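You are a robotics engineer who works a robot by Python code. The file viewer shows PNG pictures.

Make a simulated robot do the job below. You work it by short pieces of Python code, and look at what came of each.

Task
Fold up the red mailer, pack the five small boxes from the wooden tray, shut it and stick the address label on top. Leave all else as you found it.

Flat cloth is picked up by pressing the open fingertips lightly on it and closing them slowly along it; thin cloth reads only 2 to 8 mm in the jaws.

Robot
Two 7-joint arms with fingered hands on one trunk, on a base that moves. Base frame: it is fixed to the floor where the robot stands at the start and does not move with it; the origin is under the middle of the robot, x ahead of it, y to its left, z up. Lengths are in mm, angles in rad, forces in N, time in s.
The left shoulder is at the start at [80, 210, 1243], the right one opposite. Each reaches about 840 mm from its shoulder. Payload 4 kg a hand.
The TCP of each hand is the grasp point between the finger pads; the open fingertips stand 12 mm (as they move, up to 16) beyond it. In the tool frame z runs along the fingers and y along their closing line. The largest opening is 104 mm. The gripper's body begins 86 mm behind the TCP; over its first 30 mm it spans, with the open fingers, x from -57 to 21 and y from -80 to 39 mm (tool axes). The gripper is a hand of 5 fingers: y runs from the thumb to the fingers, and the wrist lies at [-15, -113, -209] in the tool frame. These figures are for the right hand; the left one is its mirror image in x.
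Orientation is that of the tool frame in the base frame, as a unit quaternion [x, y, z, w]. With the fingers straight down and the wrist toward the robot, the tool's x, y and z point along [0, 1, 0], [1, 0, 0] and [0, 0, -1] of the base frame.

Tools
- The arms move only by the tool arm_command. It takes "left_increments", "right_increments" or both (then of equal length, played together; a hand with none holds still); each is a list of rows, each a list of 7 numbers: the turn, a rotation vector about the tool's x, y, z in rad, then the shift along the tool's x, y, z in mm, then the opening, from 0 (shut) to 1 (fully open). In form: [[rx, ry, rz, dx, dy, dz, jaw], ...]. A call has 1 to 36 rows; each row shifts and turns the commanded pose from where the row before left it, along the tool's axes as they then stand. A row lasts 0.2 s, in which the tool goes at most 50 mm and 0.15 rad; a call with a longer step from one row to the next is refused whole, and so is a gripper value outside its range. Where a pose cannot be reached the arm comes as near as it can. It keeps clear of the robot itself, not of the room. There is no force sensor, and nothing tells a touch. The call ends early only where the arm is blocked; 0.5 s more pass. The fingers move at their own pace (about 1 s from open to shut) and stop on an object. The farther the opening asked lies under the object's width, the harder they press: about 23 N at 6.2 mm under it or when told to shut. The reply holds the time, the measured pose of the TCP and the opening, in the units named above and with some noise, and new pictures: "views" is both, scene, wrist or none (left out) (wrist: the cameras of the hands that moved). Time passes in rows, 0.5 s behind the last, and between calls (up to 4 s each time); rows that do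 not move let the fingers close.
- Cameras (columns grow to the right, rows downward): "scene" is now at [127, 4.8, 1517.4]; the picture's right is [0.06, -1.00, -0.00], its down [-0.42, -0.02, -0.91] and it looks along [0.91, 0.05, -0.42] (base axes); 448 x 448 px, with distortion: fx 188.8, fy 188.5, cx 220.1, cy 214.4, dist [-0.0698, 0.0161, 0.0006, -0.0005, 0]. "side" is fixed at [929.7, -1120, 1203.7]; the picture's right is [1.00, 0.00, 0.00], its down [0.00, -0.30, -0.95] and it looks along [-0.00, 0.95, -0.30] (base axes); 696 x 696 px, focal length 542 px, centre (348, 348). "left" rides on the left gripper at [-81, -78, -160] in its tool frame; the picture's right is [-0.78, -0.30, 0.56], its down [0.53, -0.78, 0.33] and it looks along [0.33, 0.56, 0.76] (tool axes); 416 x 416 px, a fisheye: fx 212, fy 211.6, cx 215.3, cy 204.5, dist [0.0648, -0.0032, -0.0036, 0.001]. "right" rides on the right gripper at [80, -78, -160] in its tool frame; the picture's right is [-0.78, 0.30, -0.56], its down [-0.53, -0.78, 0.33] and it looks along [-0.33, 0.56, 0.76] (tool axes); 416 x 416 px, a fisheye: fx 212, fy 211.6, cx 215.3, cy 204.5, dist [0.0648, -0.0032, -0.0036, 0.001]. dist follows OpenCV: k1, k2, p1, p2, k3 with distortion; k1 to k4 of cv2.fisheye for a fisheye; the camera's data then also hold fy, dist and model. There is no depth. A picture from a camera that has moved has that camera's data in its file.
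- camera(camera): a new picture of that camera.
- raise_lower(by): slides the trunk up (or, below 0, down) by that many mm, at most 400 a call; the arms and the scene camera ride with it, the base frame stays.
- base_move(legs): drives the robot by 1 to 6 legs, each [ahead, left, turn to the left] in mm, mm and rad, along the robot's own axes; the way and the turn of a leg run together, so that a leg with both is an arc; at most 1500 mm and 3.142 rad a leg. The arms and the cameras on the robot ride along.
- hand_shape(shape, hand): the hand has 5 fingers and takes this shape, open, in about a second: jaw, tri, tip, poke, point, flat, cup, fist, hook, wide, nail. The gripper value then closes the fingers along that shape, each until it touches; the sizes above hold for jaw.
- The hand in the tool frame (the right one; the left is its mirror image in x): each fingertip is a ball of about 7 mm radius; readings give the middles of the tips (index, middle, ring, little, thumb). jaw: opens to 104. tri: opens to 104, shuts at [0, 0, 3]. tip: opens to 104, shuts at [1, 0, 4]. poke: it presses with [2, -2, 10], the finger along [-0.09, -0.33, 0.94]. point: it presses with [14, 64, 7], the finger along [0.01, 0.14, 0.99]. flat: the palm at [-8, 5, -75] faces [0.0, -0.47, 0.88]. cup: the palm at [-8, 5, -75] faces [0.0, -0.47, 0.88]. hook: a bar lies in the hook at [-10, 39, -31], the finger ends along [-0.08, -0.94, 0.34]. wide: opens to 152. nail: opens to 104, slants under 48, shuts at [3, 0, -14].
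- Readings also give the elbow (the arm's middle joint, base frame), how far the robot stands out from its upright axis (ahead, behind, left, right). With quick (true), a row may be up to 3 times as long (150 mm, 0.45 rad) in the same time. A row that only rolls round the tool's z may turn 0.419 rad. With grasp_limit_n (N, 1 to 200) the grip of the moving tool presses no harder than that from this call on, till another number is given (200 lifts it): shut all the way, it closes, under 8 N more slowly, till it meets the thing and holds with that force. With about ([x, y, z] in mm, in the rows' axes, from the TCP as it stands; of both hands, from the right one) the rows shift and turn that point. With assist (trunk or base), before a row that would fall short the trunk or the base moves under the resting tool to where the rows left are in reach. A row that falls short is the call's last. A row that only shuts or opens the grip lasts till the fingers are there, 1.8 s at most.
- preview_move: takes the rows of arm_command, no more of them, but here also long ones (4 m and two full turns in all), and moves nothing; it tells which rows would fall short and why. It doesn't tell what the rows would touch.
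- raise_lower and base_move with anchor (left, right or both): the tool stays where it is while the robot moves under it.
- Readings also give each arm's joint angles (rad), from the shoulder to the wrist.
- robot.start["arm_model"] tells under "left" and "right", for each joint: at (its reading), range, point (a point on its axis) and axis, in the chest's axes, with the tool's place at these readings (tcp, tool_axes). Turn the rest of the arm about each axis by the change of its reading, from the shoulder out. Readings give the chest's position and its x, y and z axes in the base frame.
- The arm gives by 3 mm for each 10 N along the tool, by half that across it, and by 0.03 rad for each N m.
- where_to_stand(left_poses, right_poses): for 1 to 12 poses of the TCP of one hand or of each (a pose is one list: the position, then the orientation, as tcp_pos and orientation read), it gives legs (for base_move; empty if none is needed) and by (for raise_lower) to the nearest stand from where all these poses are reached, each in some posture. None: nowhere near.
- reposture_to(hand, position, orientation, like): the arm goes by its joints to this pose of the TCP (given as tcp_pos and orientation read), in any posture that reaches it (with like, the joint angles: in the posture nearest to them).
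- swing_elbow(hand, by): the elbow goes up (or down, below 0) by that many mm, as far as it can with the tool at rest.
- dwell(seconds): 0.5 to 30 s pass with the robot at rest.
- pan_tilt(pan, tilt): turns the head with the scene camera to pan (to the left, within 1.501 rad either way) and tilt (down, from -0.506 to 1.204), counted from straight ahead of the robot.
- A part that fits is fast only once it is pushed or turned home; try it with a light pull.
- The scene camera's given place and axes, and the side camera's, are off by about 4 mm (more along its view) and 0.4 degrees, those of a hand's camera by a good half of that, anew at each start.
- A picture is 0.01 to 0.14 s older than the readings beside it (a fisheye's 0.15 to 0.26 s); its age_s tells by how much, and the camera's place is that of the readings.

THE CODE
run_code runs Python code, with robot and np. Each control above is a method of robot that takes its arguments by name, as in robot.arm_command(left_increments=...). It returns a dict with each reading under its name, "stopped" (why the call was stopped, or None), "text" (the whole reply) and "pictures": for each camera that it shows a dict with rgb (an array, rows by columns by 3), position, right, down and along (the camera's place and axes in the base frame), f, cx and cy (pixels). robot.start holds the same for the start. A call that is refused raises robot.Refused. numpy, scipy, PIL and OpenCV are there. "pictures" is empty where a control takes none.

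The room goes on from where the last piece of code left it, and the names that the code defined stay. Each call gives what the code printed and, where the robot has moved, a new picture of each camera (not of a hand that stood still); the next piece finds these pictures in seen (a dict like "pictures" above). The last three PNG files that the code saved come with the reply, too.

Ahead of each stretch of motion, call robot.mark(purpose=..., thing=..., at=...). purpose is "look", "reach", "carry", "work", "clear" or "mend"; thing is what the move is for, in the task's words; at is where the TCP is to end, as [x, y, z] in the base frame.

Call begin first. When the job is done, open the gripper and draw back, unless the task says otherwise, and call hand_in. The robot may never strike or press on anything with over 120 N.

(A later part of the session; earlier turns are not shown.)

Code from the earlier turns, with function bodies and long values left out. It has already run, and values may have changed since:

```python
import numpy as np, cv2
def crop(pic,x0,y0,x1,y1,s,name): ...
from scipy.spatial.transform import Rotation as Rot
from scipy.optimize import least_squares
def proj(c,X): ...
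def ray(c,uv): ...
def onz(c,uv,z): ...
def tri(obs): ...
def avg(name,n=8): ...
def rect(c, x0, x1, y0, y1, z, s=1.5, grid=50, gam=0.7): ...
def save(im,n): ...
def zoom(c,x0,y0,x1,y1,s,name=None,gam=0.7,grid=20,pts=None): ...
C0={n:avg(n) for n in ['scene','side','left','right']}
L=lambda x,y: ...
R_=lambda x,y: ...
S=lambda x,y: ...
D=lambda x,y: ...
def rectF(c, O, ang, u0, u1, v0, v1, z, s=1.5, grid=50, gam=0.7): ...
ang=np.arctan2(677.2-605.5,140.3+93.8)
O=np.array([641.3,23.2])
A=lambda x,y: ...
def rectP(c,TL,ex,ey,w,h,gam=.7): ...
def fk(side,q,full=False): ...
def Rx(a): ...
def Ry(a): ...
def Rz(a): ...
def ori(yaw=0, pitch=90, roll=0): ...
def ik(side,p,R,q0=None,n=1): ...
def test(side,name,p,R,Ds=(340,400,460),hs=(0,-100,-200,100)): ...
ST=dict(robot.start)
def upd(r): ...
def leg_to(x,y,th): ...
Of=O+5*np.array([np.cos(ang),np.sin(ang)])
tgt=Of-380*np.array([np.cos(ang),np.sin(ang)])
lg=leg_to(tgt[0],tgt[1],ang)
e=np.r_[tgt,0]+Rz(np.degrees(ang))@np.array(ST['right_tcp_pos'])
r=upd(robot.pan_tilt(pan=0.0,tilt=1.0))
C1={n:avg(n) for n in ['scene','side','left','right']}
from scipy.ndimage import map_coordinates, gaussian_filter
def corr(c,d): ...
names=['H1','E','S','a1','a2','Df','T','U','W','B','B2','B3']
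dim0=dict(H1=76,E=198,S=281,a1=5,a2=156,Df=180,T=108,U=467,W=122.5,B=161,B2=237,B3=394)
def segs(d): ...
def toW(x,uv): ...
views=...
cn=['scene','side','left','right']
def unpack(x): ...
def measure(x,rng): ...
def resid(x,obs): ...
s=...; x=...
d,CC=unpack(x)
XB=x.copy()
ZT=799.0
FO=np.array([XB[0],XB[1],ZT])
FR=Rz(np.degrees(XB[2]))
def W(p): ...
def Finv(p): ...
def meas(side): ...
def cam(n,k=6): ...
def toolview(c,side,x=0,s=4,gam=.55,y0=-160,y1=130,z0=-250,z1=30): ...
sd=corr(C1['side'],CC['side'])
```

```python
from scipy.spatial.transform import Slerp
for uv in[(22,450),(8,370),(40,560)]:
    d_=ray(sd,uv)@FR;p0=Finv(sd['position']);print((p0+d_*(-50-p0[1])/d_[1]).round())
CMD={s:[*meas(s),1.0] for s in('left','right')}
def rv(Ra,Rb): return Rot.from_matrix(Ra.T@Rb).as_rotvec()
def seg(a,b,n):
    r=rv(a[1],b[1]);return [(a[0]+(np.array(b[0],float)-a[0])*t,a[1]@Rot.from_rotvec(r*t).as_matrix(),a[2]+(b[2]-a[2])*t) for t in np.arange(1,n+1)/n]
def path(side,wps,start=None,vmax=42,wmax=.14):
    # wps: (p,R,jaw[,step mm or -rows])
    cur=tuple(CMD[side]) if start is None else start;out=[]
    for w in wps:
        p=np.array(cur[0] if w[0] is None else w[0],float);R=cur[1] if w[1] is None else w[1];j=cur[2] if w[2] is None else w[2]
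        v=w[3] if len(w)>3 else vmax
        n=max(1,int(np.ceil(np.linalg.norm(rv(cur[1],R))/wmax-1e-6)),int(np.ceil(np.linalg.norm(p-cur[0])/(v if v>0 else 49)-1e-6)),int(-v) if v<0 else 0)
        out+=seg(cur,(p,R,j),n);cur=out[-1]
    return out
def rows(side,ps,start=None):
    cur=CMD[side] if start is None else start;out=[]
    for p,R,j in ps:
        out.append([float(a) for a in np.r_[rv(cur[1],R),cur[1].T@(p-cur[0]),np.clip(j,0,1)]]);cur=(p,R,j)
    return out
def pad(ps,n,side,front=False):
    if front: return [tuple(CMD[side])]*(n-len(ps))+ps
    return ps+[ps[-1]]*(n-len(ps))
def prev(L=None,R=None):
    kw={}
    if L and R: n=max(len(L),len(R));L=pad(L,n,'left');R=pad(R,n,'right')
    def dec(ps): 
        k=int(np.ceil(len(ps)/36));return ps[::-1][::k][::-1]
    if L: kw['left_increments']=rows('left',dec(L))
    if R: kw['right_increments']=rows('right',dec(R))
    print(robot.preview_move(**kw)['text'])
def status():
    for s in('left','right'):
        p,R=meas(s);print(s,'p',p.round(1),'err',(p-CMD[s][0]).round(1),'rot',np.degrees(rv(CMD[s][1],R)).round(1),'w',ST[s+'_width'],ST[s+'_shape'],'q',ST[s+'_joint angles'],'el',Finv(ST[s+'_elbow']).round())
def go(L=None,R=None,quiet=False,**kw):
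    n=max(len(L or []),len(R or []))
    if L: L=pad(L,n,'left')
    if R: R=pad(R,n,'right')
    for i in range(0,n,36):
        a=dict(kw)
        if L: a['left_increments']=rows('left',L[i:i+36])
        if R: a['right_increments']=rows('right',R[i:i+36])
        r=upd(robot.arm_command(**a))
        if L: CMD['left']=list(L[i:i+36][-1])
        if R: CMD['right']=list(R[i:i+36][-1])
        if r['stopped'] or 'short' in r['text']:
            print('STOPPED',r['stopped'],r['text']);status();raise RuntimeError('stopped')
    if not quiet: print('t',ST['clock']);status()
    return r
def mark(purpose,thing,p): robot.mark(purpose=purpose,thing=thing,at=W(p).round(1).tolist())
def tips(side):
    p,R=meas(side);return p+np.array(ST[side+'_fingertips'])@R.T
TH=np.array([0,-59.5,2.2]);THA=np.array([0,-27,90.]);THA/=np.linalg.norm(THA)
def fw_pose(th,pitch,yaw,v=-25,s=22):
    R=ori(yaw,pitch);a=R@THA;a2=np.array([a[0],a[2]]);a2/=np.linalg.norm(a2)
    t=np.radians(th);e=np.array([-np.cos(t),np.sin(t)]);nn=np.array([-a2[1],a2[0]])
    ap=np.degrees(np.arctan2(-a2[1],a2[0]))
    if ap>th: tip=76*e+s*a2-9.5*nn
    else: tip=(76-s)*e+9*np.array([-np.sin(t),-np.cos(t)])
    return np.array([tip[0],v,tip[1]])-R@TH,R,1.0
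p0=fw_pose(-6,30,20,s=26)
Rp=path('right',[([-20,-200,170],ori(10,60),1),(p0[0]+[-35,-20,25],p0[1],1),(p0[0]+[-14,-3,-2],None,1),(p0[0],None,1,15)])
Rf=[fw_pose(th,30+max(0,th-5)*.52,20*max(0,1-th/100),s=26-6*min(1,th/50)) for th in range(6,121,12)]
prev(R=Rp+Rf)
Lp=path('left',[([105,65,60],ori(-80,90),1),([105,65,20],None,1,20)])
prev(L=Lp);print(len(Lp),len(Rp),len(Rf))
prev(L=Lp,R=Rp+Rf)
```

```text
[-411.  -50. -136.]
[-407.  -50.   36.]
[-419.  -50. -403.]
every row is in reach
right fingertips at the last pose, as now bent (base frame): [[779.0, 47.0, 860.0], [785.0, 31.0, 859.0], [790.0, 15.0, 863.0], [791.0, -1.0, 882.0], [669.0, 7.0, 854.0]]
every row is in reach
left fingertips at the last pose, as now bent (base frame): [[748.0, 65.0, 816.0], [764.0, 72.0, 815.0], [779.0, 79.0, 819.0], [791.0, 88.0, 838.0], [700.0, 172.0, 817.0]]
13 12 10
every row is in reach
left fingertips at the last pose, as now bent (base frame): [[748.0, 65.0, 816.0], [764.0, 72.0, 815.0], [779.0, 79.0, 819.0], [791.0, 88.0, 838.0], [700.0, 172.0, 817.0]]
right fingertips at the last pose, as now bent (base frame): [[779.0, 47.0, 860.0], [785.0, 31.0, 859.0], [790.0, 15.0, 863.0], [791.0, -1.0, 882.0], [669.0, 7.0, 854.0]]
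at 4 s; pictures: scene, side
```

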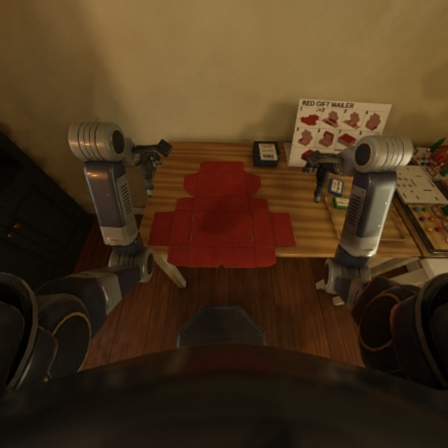

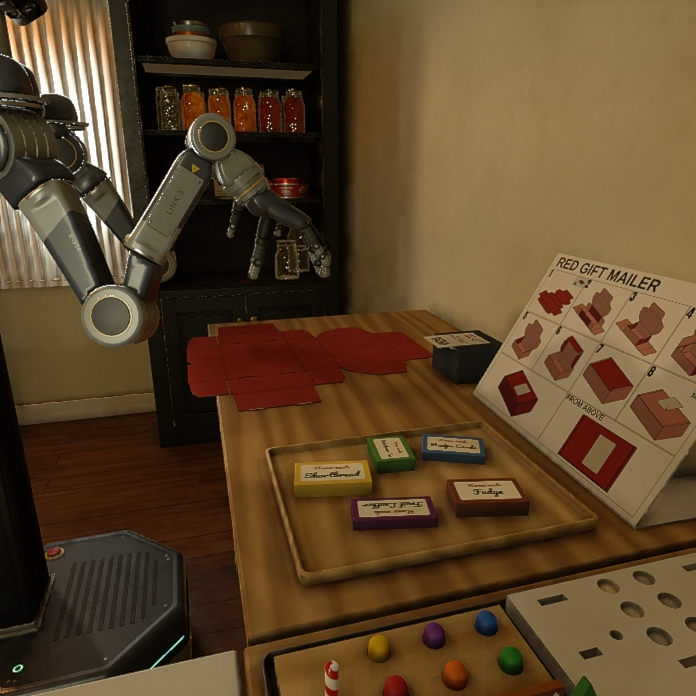

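```python
p0=fw_pose(-4,25,10,s=26)
Rp=path('right',[([-50,-170,150],ori(5,55),1),(p0[0]+[-45,-15,32],p0[1],1),(p0[0]+[-16,-3,5],None,1),(p0[0],None,1,15)])
Lp=path('left',[([100,75,60],ori(-80,90),.6),([100,75,24],None,None,20),([100,75,14],None,None,10)])
print(len(Lp),len(Rp))
mark('reach','red mailer',p0[0])
go(L=Lp,R=Rp)
print(tips('left').round(1),tips('right').round(1))
```

```text
14 12
t 7.8
left p [98.4 74.7 16.5] err [-1.6 -0.3  2.5] rot [-0.2  0.2  0. ] w 64.9 jaw q [0.105, 0.431, -0.234, 1.295, 0.712, -1.51, -1.255] el [-203.  226.  162.]
right p [-40.7 -19.   25.6] err [-0.6  2.   0.5] rot [ 0.1 -0.1 -0.1] w 103.9 jaw q [-0.22, -0.456, -0.476, 1.3, 0.483, 1.061, -0.576] el [-446. -252.  183.]
[[ 99.1  35.8  12.4]
 [115.8  39.1  12.3]
 [131.6  40.8  16.8]
 [146.7  42.5  29. ]
 [ 91.6 113.3  12.6]] [[-15.   -8.3  76.7]
 [-10.2 -24.6  77.6]
 [-10.6 -41.2  79.5]
 [-26.7 -60.   85.8]
 [-63.6 -23.5 -29.2]]
at 8 s; pictures: scene, right, left, side
```

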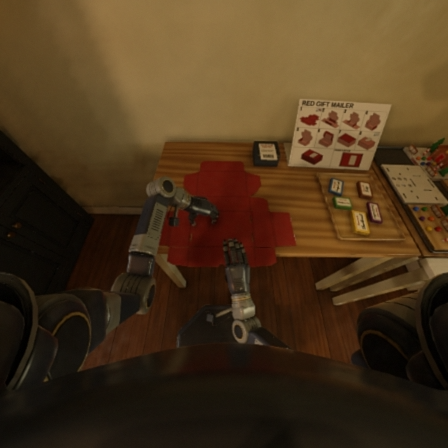

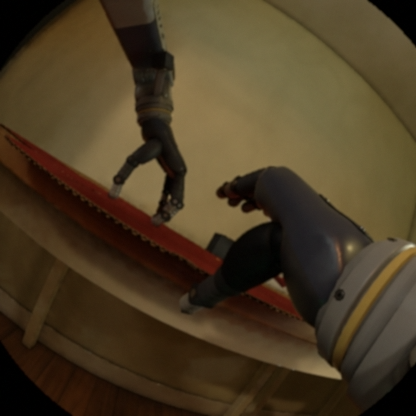

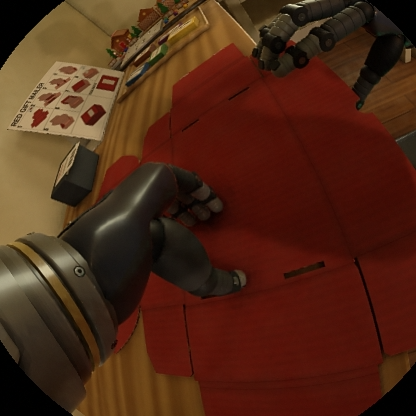

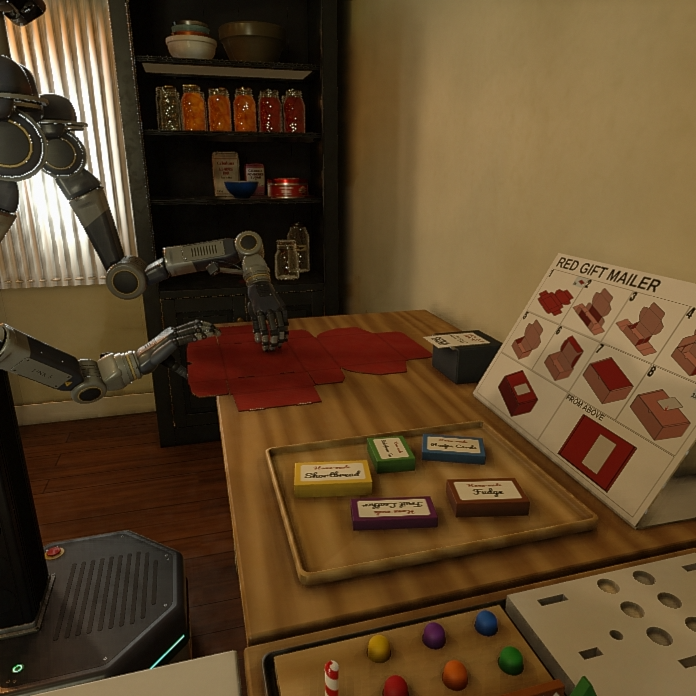

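```python
C2={n:avg(n) for n in ['scene','side','left','right']}
views.append(('left',C2['left']))
for rng in(5,4,3):
    obs=measure(x,rng);s=least_squares(resid,x,args=(obs,),loss='soft_l1',x_scale=np.r_[1,1,.003,1,np.ones(12),np.tile([1,1,1,.002,.002,.002],4)]);x=s.x
    print(len(obs),np.median(np.abs(s.fun[:len(obs)]))*.35,x[:4].round(3))
d,CC=unpack(x);print({k:round(float(v),1) for k,v in d.items()});print({k:np.r_[v[:3],np.degrees(v[3:])].round(2) for k,v in CC.items()})
print([(o[1],round(f*.35,2)) for o,f in zip(obs,s.fun) if o[0]==7])
zoom(corr(C2['left'],CC['left']),140,140,416,416,4,'a.png',gam=.55,pts=W(tips('left')))
zoom(corr(C2['right'],CC['right']),0,100,330,380,4,'b.png',gam=.55,pts=W(np.r_[tips('left'),tips('right'),[[-76,v,1] for v in range(-120,121,20)]]))
```

```text
175 0.13340348036797947 [6.45827e+02 2.73720e+01 2.93000e-01 8.01495e+02]
178 0.11924662594647158 [6.45712e+02 2.73690e+01 2.93000e-01 8.01575e+02]
178 0.11243122512405916 [6.45690e+02 2.74040e+01 2.93000e-01 8.01385e+02]
{'H1': 76.3, 'E': 200.1, 'S': 285.0, 'a1': 4.2, 'a2': 159.4, 'Df': 182.7, 'T': 110.2, 'U': 472.8, 'W': 126.1, 'B': 163.3, 'B2': 240.4, 'B3': 399.9}
{'scene': array([-2.71,  0.31,  2.46, -0.09, -0.18, -0.01]), 'side': array([-1.1 ,  0.42,  3.26, -0.24,  0.14, -0.23]), 'left': array([-0.86,  3.31, -0.21, -0.18, -0.03, -0.14]), 'right': array([ 0.62,  1.37, -3.59, -0.02,  0.14,  0.31])}
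[(5, np.float64(0.15)), (9, np.float64(-0.06)), (13, np.float64(-0.15)), (14, np.float64(-0.29)), (16, np.float64(-0.32)), (17, np.float64(0.01)), (18, np.float64(-0.14)), (19, np.float64(-0.33)), (20, np.float64(-0.33)), (23, np.float64(0.08)), (27, np.float64(0.12))]
at 8 s; pictures: a.png, b.png
```

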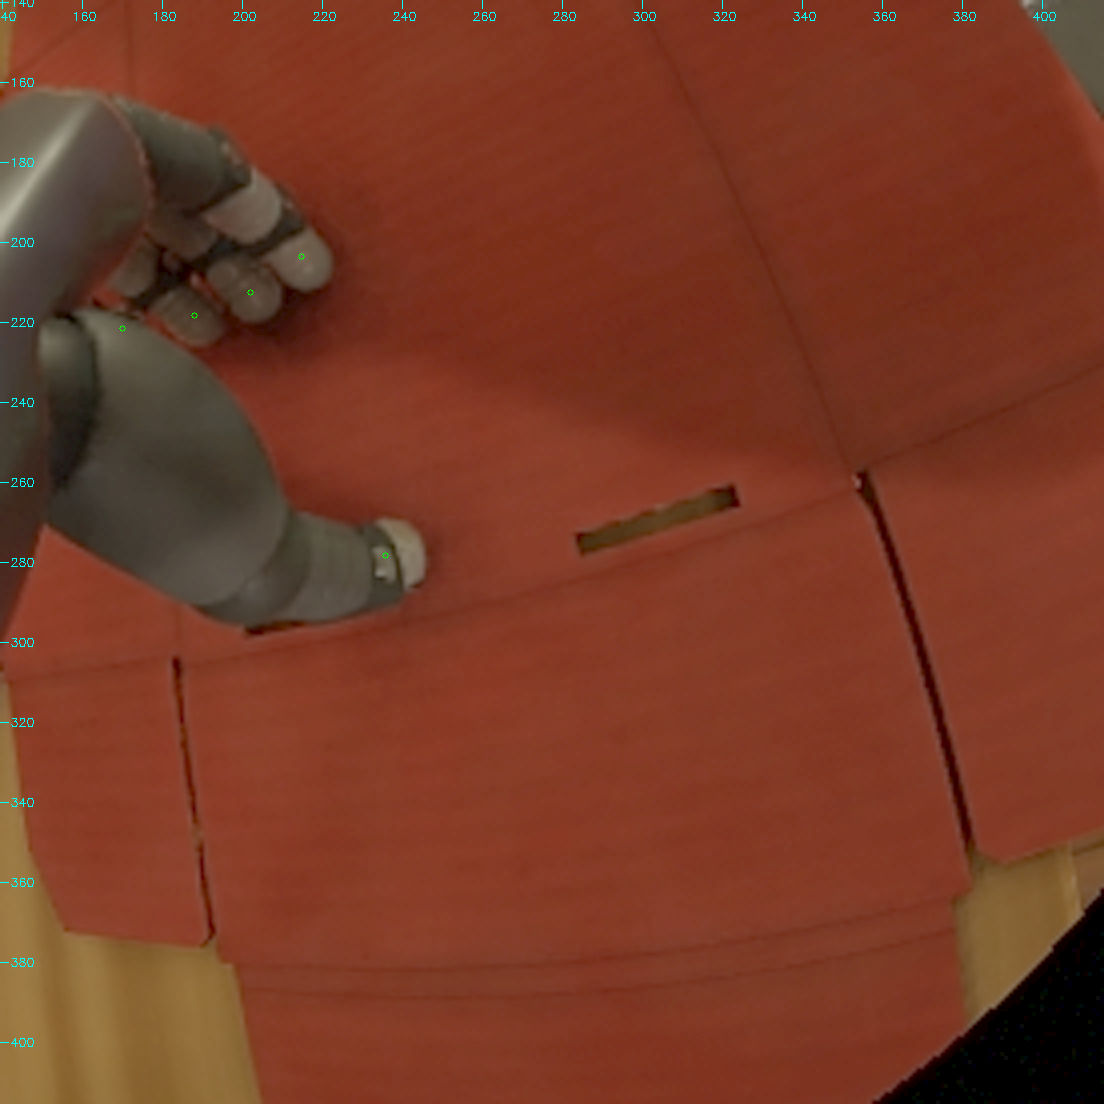

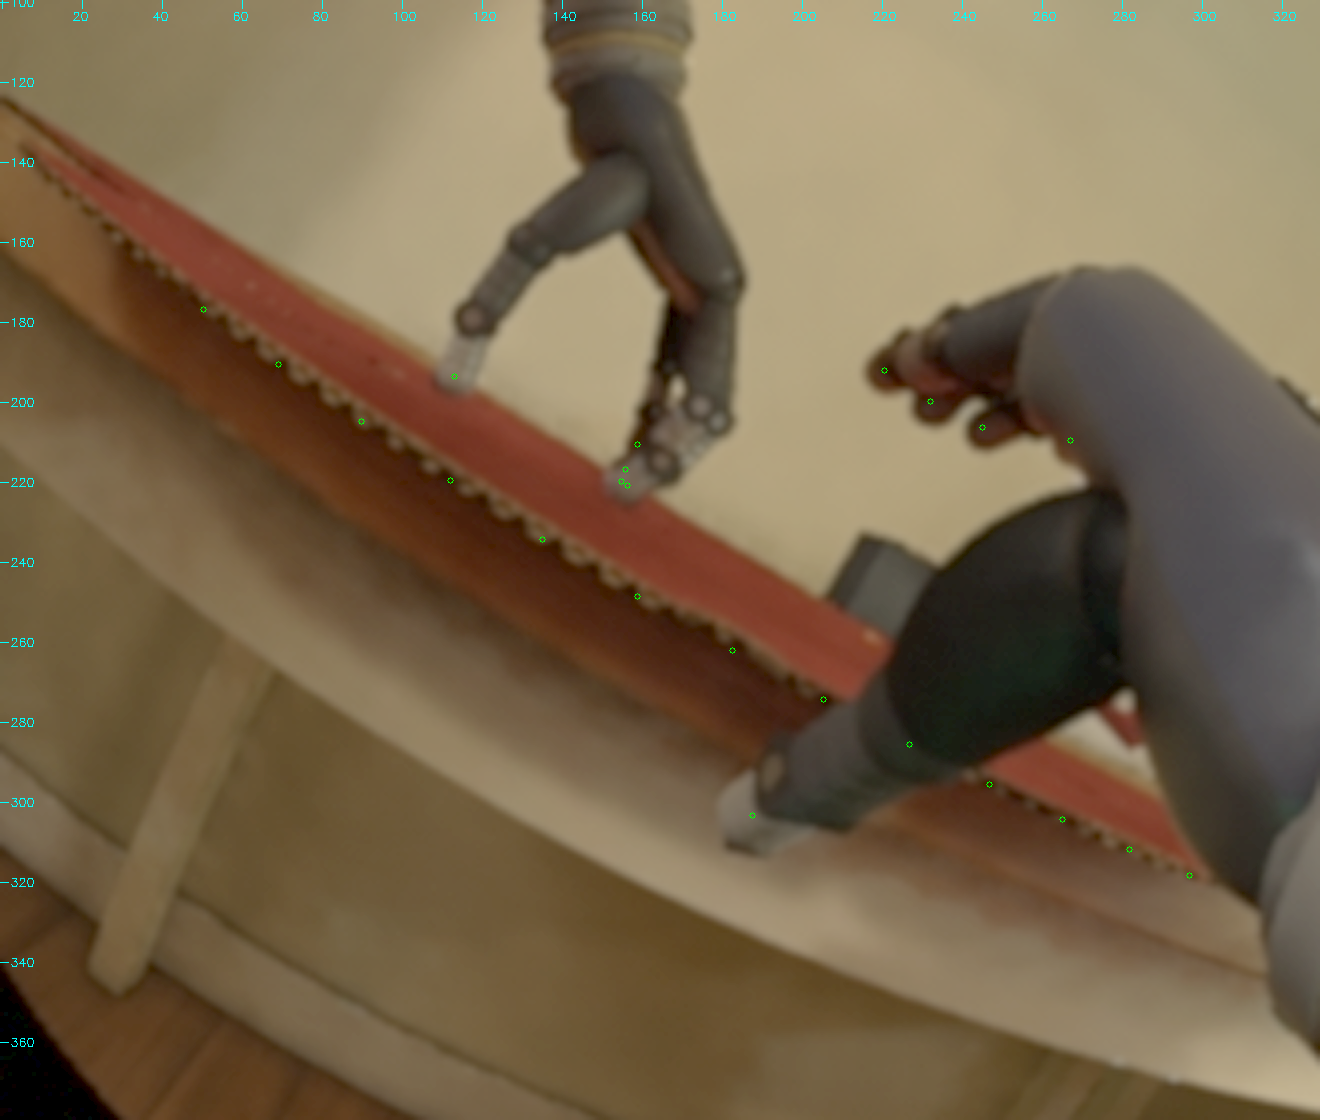

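```python
def setframe(o,a):
    global FO,FR
    old={s:(W(CMD[s][0]),FR@CMD[s][1]) for s in CMD}
    FO=np.array([o[0],o[1],ZT]);FR=Rz(np.degrees(a))
    for s in CMD: CMD[s][0]=Finv(old[s][0]);CMD[s][1]=FR.T@old[s][1]
ZT=800.;setframe(x[:2],x[2]);print(CMD['left'][0],CMD['right'][0])
Lp=path('left',[(CMD['left'][0]+[0,0,-6],None,None)])
Rf=[tuple(CMD['right'])]+[fw_pose(th,25+max(0,th-4)*.55,10*max(0,1-th/100),s=26-6*min(1,th/50)) for th in np.linspace(6,118,11)]
Rf=[(p+[0,0,1.5*(i>0)],R,j) for i,(p,R,j) in enumerate(Rf)]
mark('work','red mailer front wall',Rf[-1][0])
go(L=Lp,R=Rf)
print(tips('left').round(1),tips('right').round(1))
zoom(cam('side'),150,240,450,420,4.5,'a.png',gam=.6)
```

```text
[101.47752916  73.63447671  13.        ] [-38.54890854 -22.46337375  24.06576911]
t 11.8
left p [102.2  73.   14.5] err [ 0.8 -0.7  7.5] rot [-0.1  0.6  0. ] w 55.8 jaw q [0.103, 0.433, -0.234, 1.285, 0.716, -1.499, -1.262] el [-198.  226.  165.]
right p [ 77.4 -22.9  63.2] err [-0.3  2.1  3.4] rot [-0.3  0.2 -0.2] w 98.6 jaw q [-0.4, 0.183, -0.213, 1.744, 2.791, 1.347, -2.541] el [-269. -202.  145.]
[[102.3  35.4  10.4]
 [120.2  38.1  12. ]
 [135.5  39.   15. ]
 [150.5  40.7  27.2]
 [ 95.6 105.9  13.1]] [[135.2 -16.7  62.9]
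 [137.  -33.6  61.5]
 [137.1 -49.9  65.3]
 [133.9 -65.8  85. ]
 [ 16.7 -23.2  60.2]]
at 12 s; pictures: scene, right, left, side, a.png
```

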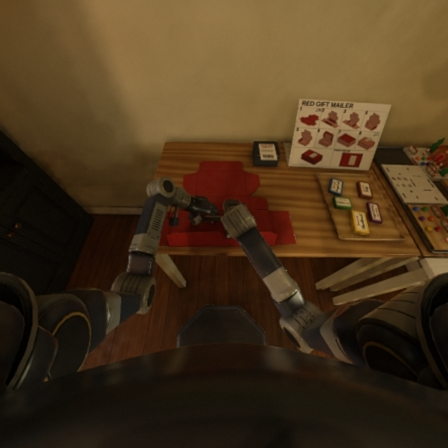

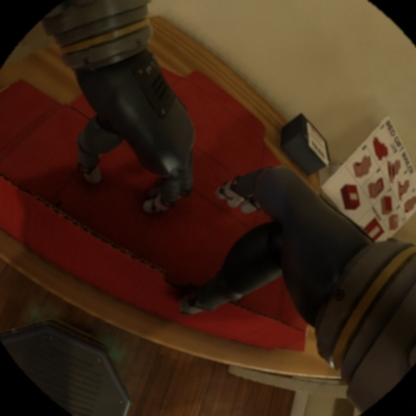

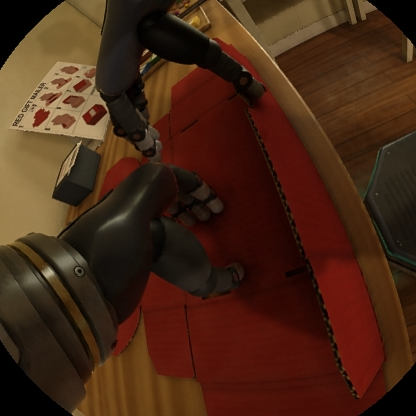

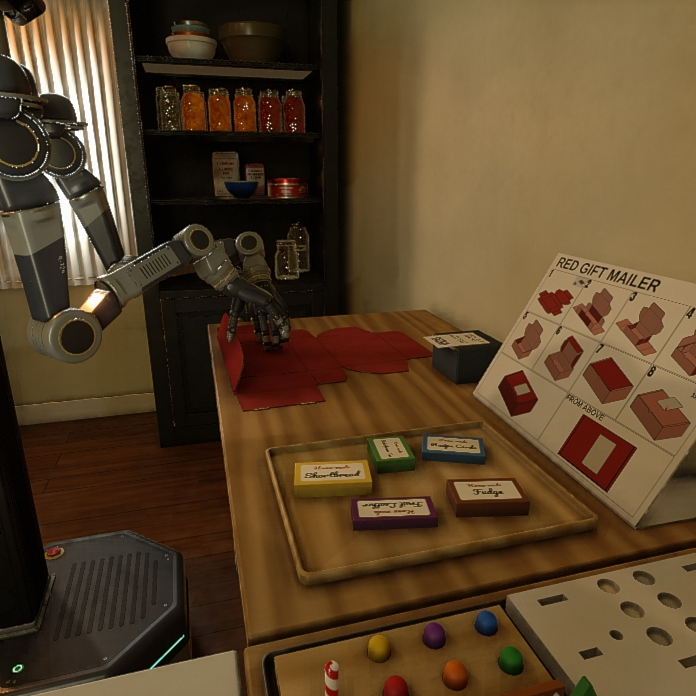

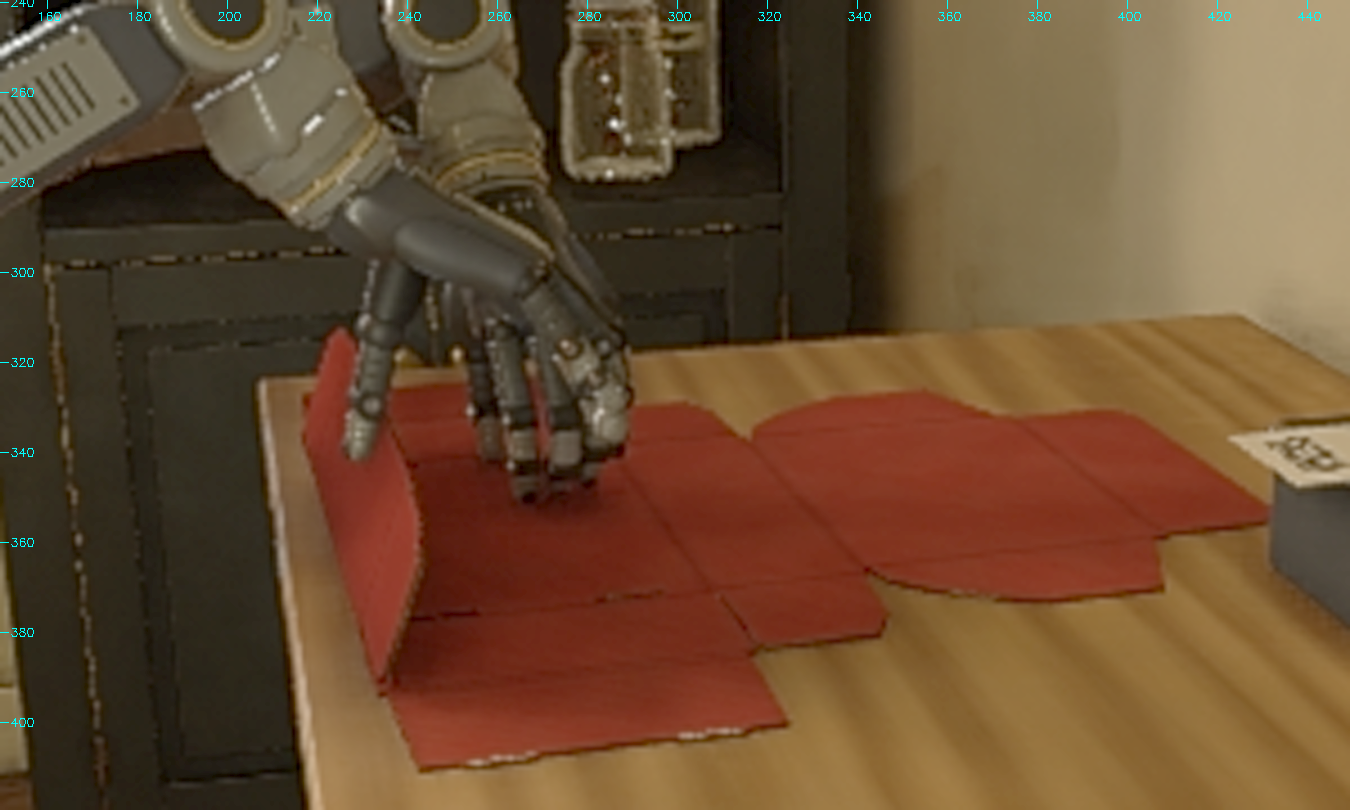

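```python
Hh=77.;Bd=163.3;Wd=126.;Ld=159.5
BX=dict(u=0,v=0,w=0,yaw=0,pit=0,rol=0,fw=0,bw=0,lid=0,tuck=0,feL=0,feR=0,beL=0,beR=0,dL=0,dR=0,oL=0,oR=0,s1L=0,s1R=0,s2L=0,s2R=0)
def T_(R=np.eye(3),t=(0,0,0)):
    M=np.eye(4);M[:3,:3]=R;M[:3,3]=t;return M
def hinge(pt,ax,deg):
    R=Rot.from_rotvec(np.array(ax,float)*np.radians(deg)).as_matrix();p=np.array([pt[0],pt[1],0.]);return T_(R,p-R@p)
def panels(b):
    B0=T_(Rz(b['yaw'])@Ry(b['pit'])@Rx(b['rol']),(b['u'],b['v'],b['w']+1.5));P={}
    P['base']=(B0,[(0,-Wd),(Bd,-Wd),(Bd,Wd),(0,Wd)])
    F=B0@hinge((0,0),(0,1,0),b['fw']);P['fw']=(F,[(0,-123),(-76.3,-123),(-76.3,-11),(-67,0),(-76.3,11),(-76.3,123),(0,123)])
    K=B0@hinge((Bd,0),(0,-1,0),b['bw']);P['bw']=(K,[(Bd,-123),(Bd+Hh,-123),(Bd+Hh,123),(Bd,123)])
    Li=K@hinge((Bd+Hh,0),(0,-1,0),b['lid']);P['lid']=(Li,[(240.3,-114.5),(400,-114.5),(400,114.5),(240.3,114.5)])
    P['tuck']=(Li@hinge((400,0),(0,-1,0),b['tuck']),[(400,-110),(458,-110),(469,-105),(473,-94),(473,94),(469,105),(458,110),(400,110)])
    for s,n in((1,'L'),(-1,'R')):
        m=lambda l:[(a,s*c) for a,c in l]
        P['fe'+n]=(F@hinge((0,s*123),(s,0,0),b['fe'+n]),m([(-3,123),(-3,200),(-60,200),(-71,176),(-75,123)]))
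        P['be'+n]=(K@hinge((0,s*123),(s,0,0),b['be'+n]),m([(166.5,123),(166.5,200),(223,200),(234,176),(238,123)]))
        P['d'+n]=(Li@hinge((0,s*114.5),(s,0,0),b['d'+n]),m([(242,114.5),(245,128),(265,152),(290,171),(313,182.7),(372,182.7),(394,114.5)]))
        o=B0@hinge((0,s*Wd),(s,0,0),b['o'+n]);P['o'+n]=(o,m([(0,Wd),(0,203),(Bd,203),(Bd,Wd)]))
        s1=o@hinge((0,s*203),(s,0,0),b['s1'+n]);P['s'+n]=(s1,m([(2,203),(2,209.5),(Bd-2,209.5),(Bd-2,203)]))
        P['i'+n]=(s1@hinge((0,s*209.5),(s,0,0),b['s2'+n]),m([(3,209.5),(5.5,285),(25,285),(25,289),(53,289),(53,285),(110,285),(110,289),(138,289),(138,285),(158,285),(160.5,209.5)]))
    return P
def bp(b,name,pts,off=0):
    M=panels(b)[name][0];pts=np.atleast_2d(np.array(pts,float));return np.c_[pts,np.full(len(pts),off)]@M[:3,:3].T+M[:3,3]
def over(c,b,x0,y0,x1,y1,s,name=None,gam=.6,pts=None,only=None,grid=20):
    im=zoom(c,x0,y0,x1,y1,s,None,gam,grid,pts=None if pts is None else W(pts))
    if b is not None:
      for n,(M,pl) in panels(b).items():
        if only and n not in only: continue
        pl=np.array(pl+[pl[0]],float);q=np.concatenate([np.linspace(pl[i],pl[i+1],8) for i in range(len(pl)-1)])
        uv=proj(c,W(np.c_[q,np.zeros(len(q))]@M[:3,:3].T+M[:3,3]))
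        cv2.polylines(im,[((uv-[x0-.5,y0-.5])*s).round().astype(np.int32)],False,(0,255,120),1,cv2.LINE_AA)
    if name: save(im,name)
    return im
def fitpts(b,free,obs,pr=True):
    # obs: (cam, panel, (a,c), (px,py))
    def f(z):
        bb=dict(b);bb.update(zip(free,z));return np.concatenate([proj(c,W(bp(bb,n,p)))[0]-np.array(uv) for c,n,p,uv in obs]+[0.002*(z-z0)])
    z0=np.array([b[k] for k in free],float);s=least_squares(f,z0);bb=dict(b);bb.update(zip(free,map(float,s.x)))
    if pr: print({k:round(bb[k],1) for k in free},s.fun[:2*len(obs)].round(1))
    return bb
def zp(x0,y0,s): return lambda x,y:(x0+x/s-.5,y0+y/s-.5)
def cams(k=6,names=('scene','side','left','right')): return {n:cam(n,k) for n in names}
C=cams();Z=zp(150,240,4.5)
BX=fitpts(BX,['u','v','yaw'],[(C['side'],'iR',(5.5,-285),Z(420,769)),(C['side'],'iR',(158,-285),Z(788,724)),(C['side'],'dR',(372,-182.7),Z(1164,586)),(C['side'],'dL',(372,182.7),Z(925,390))])
BX['fw']=113
over(C['left'],BX,100,40,416,416,3,'a.png');over(C['side'],BX,190,290,450,420,5,'b.png');over(C['scene'],BX,140,150,310,270,7,'c.png')
```

```text
{'u': 1.6, 'v': 0.6, 'yaw': 1.2} [-0.9 -0.1  0.6 -0.3  0.8  0.2 -0.4 -0.4]
at 12 s; pictures: a.png, b.png, c.png
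```

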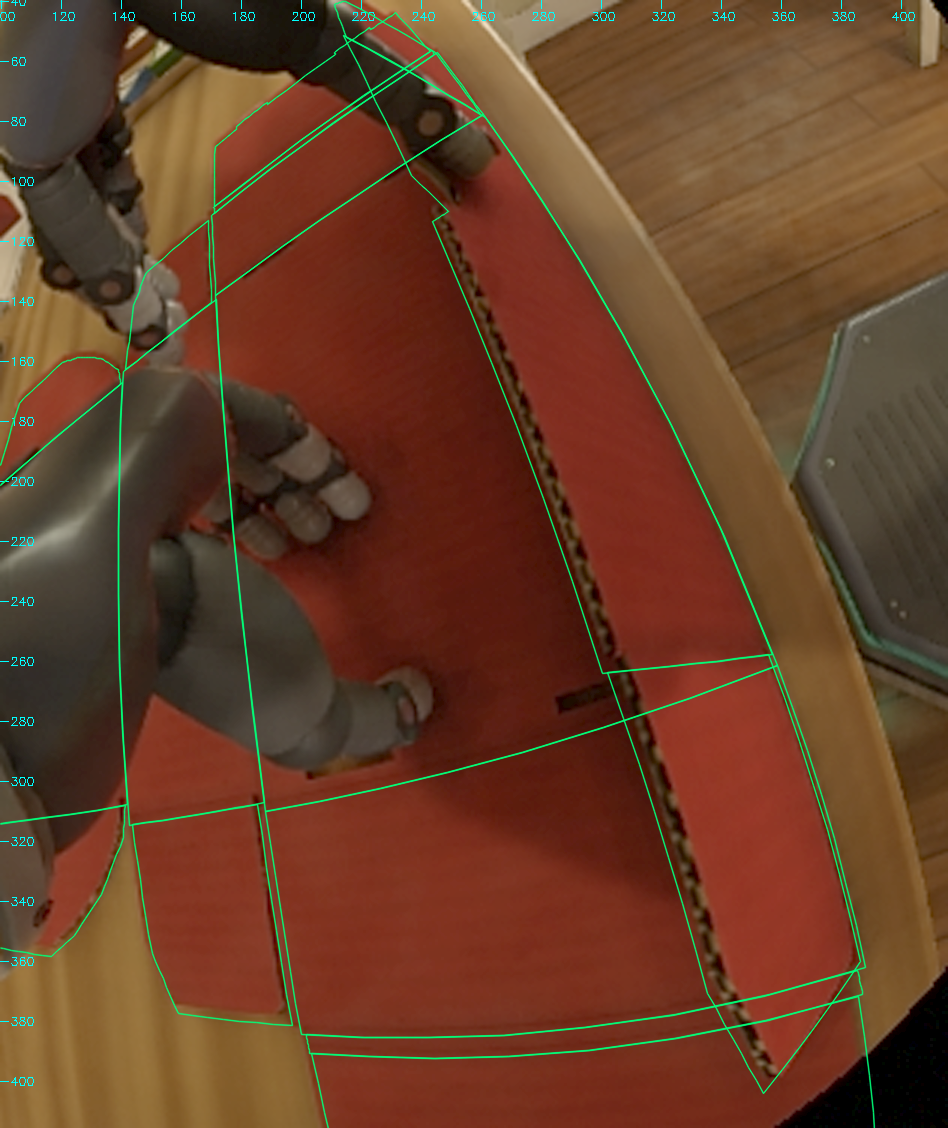

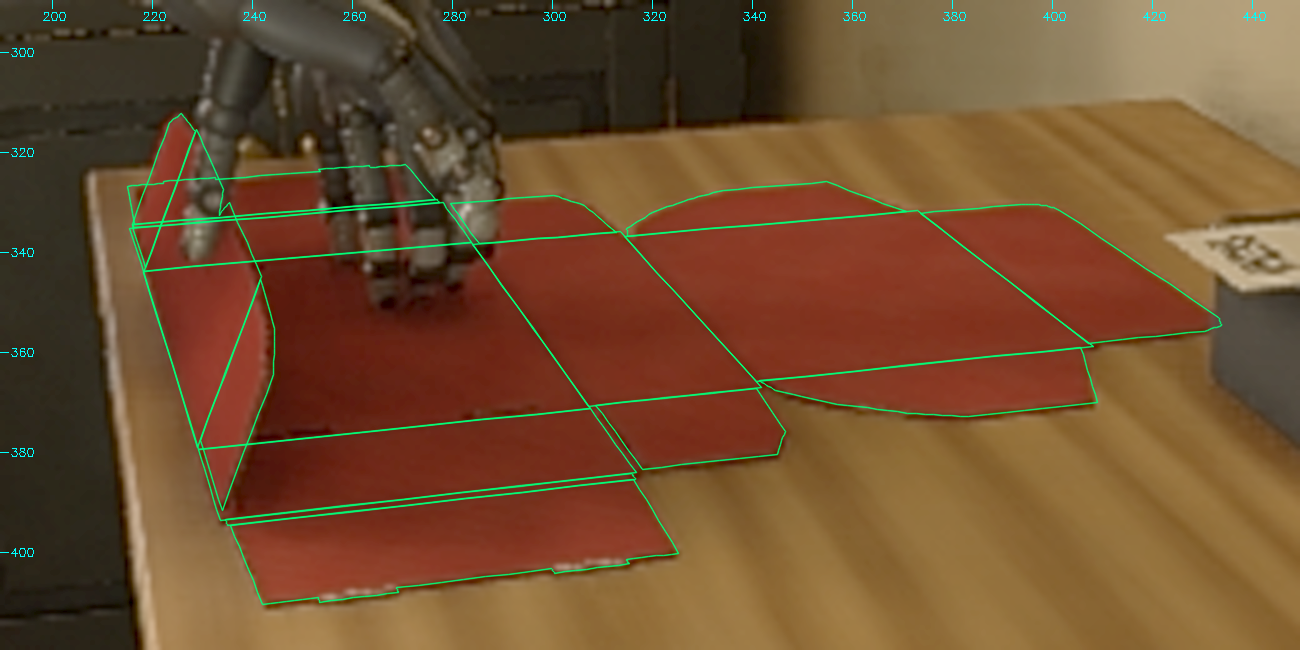

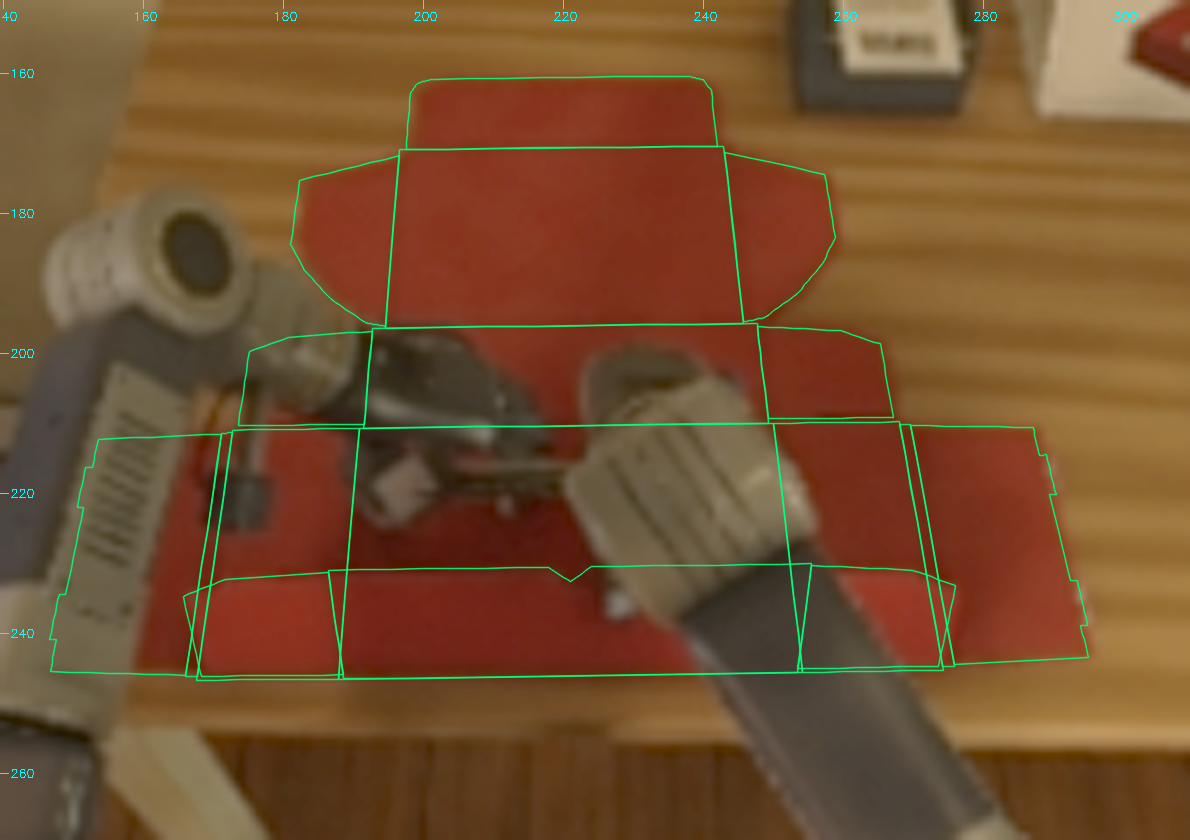

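```python
Rp=path('right',[([0,-25,58],ori(0,85),.7,25)])
mark('reach','red mailer front wall',Rp[-1][0])
go(R=Rp)
C=cams();BX['fw']=80
over(C['left'],BX,100,40,416,416,3,'a.png',only=['fw','feL','base']);over(C['side'],BX,190,290,450,420,5,'b.png',only=['fw','feR','base'])
```

```text
t 13.8
left p [102.3  73.1  14.5] err [ 0.8 -0.6  7.5] rot [-0.1  0.6  0. ] w 55.8 jaw q [0.103, 0.435, -0.234, 1.285, 0.716, -1.499, -1.262] el [-198.  226.  165.]
right p [ -1.4 -25.4  57.9] err [-1.4 -0.4 -0.1] rot [0.2 0.  0. ] w 76.0 jaw q [-0.482, -0.061, -0.295, 1.943, 2.623, 1.344, -2.386] el [-332. -234.  143.]
at 14 s; pictures: scene, right, side, a.png, b.png
```

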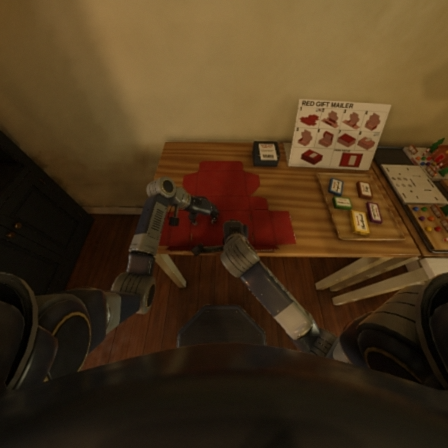

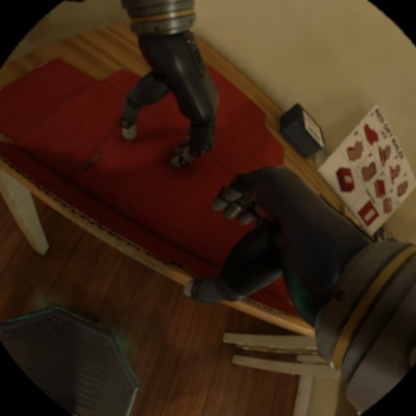

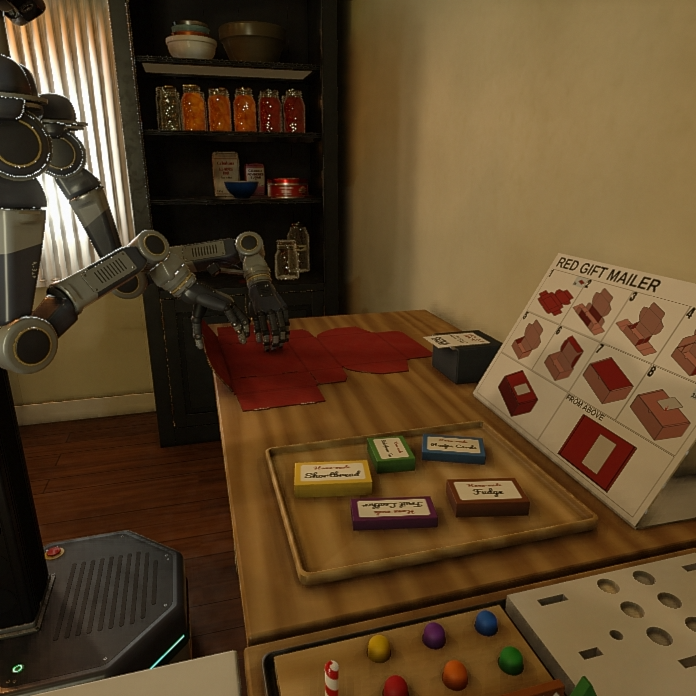

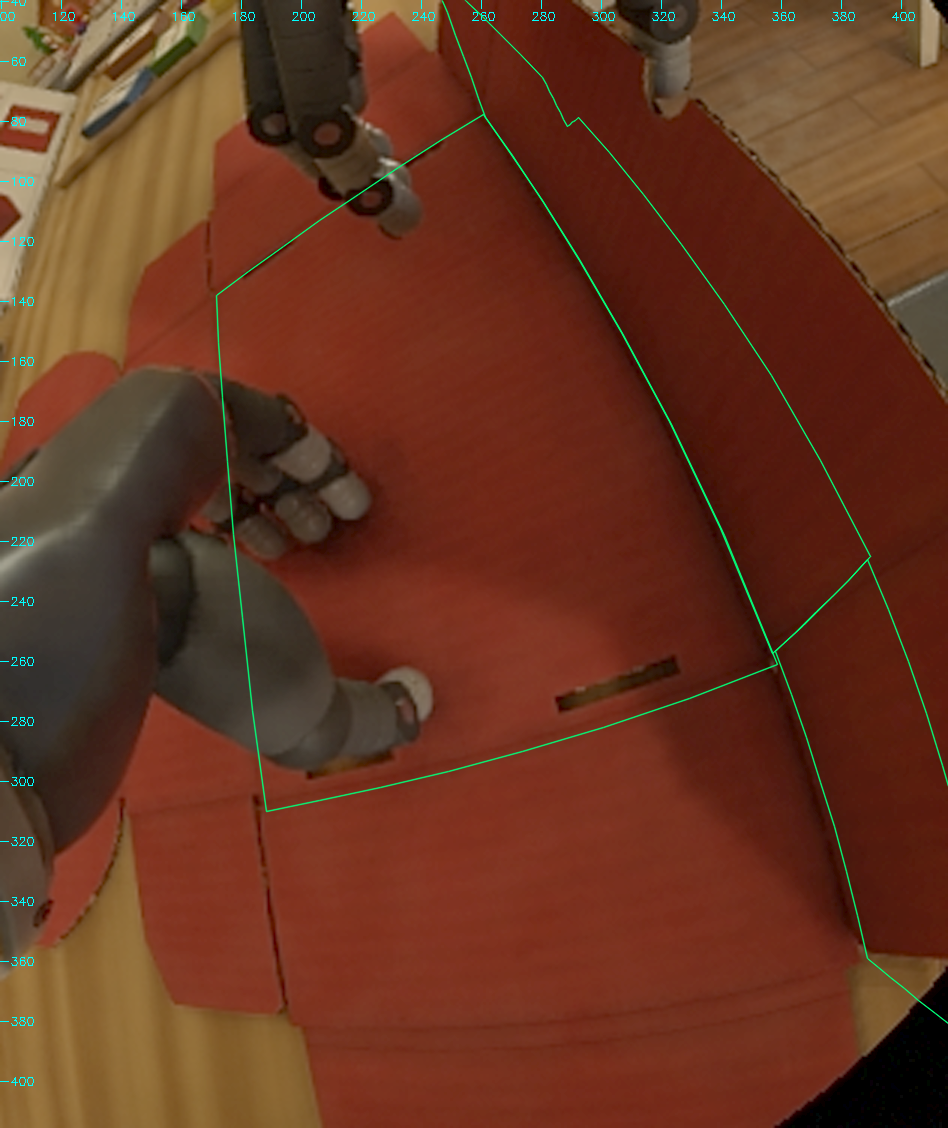

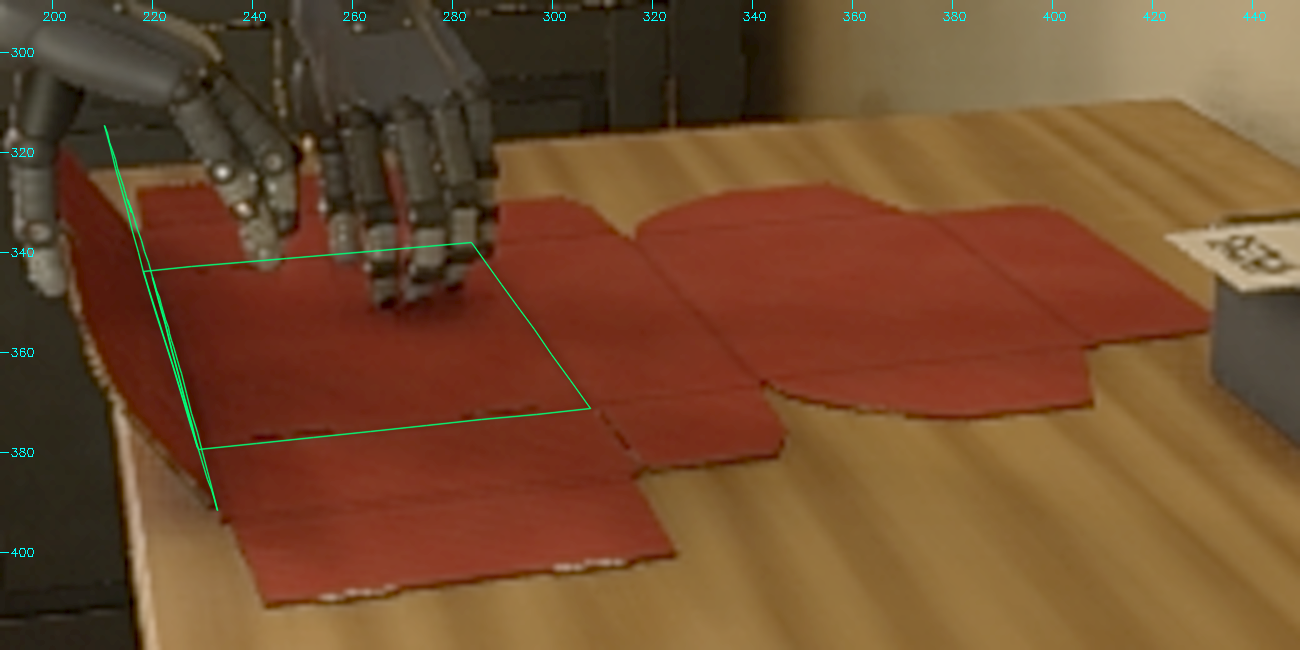

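```python
print(tips('right').round(1))
BX['fw']=57
over(C['left'],BX,260,0,416,200,5,'a.png',only=['fw','feL','base'],pts=tips('right'));over(C['side'],BX,170,300,270,400,9,'b.png',only=['fw','feR'],pts=tips('right'))
over(C['right'],BX,100,200,300,350,6,'c.png',only=['fw','feR'],pts=tips('right'))
```

```text
[[ 41.8 -20.   58.1]
 [ 42.6 -36.4  57.3]
 [ 42.8 -52.4  60.5]
 [ 41.4 -67.8  74.8]
 [-45.8 -24.8  51.2]]
at 14 s; pictures: a.png, b.png, c.png
```

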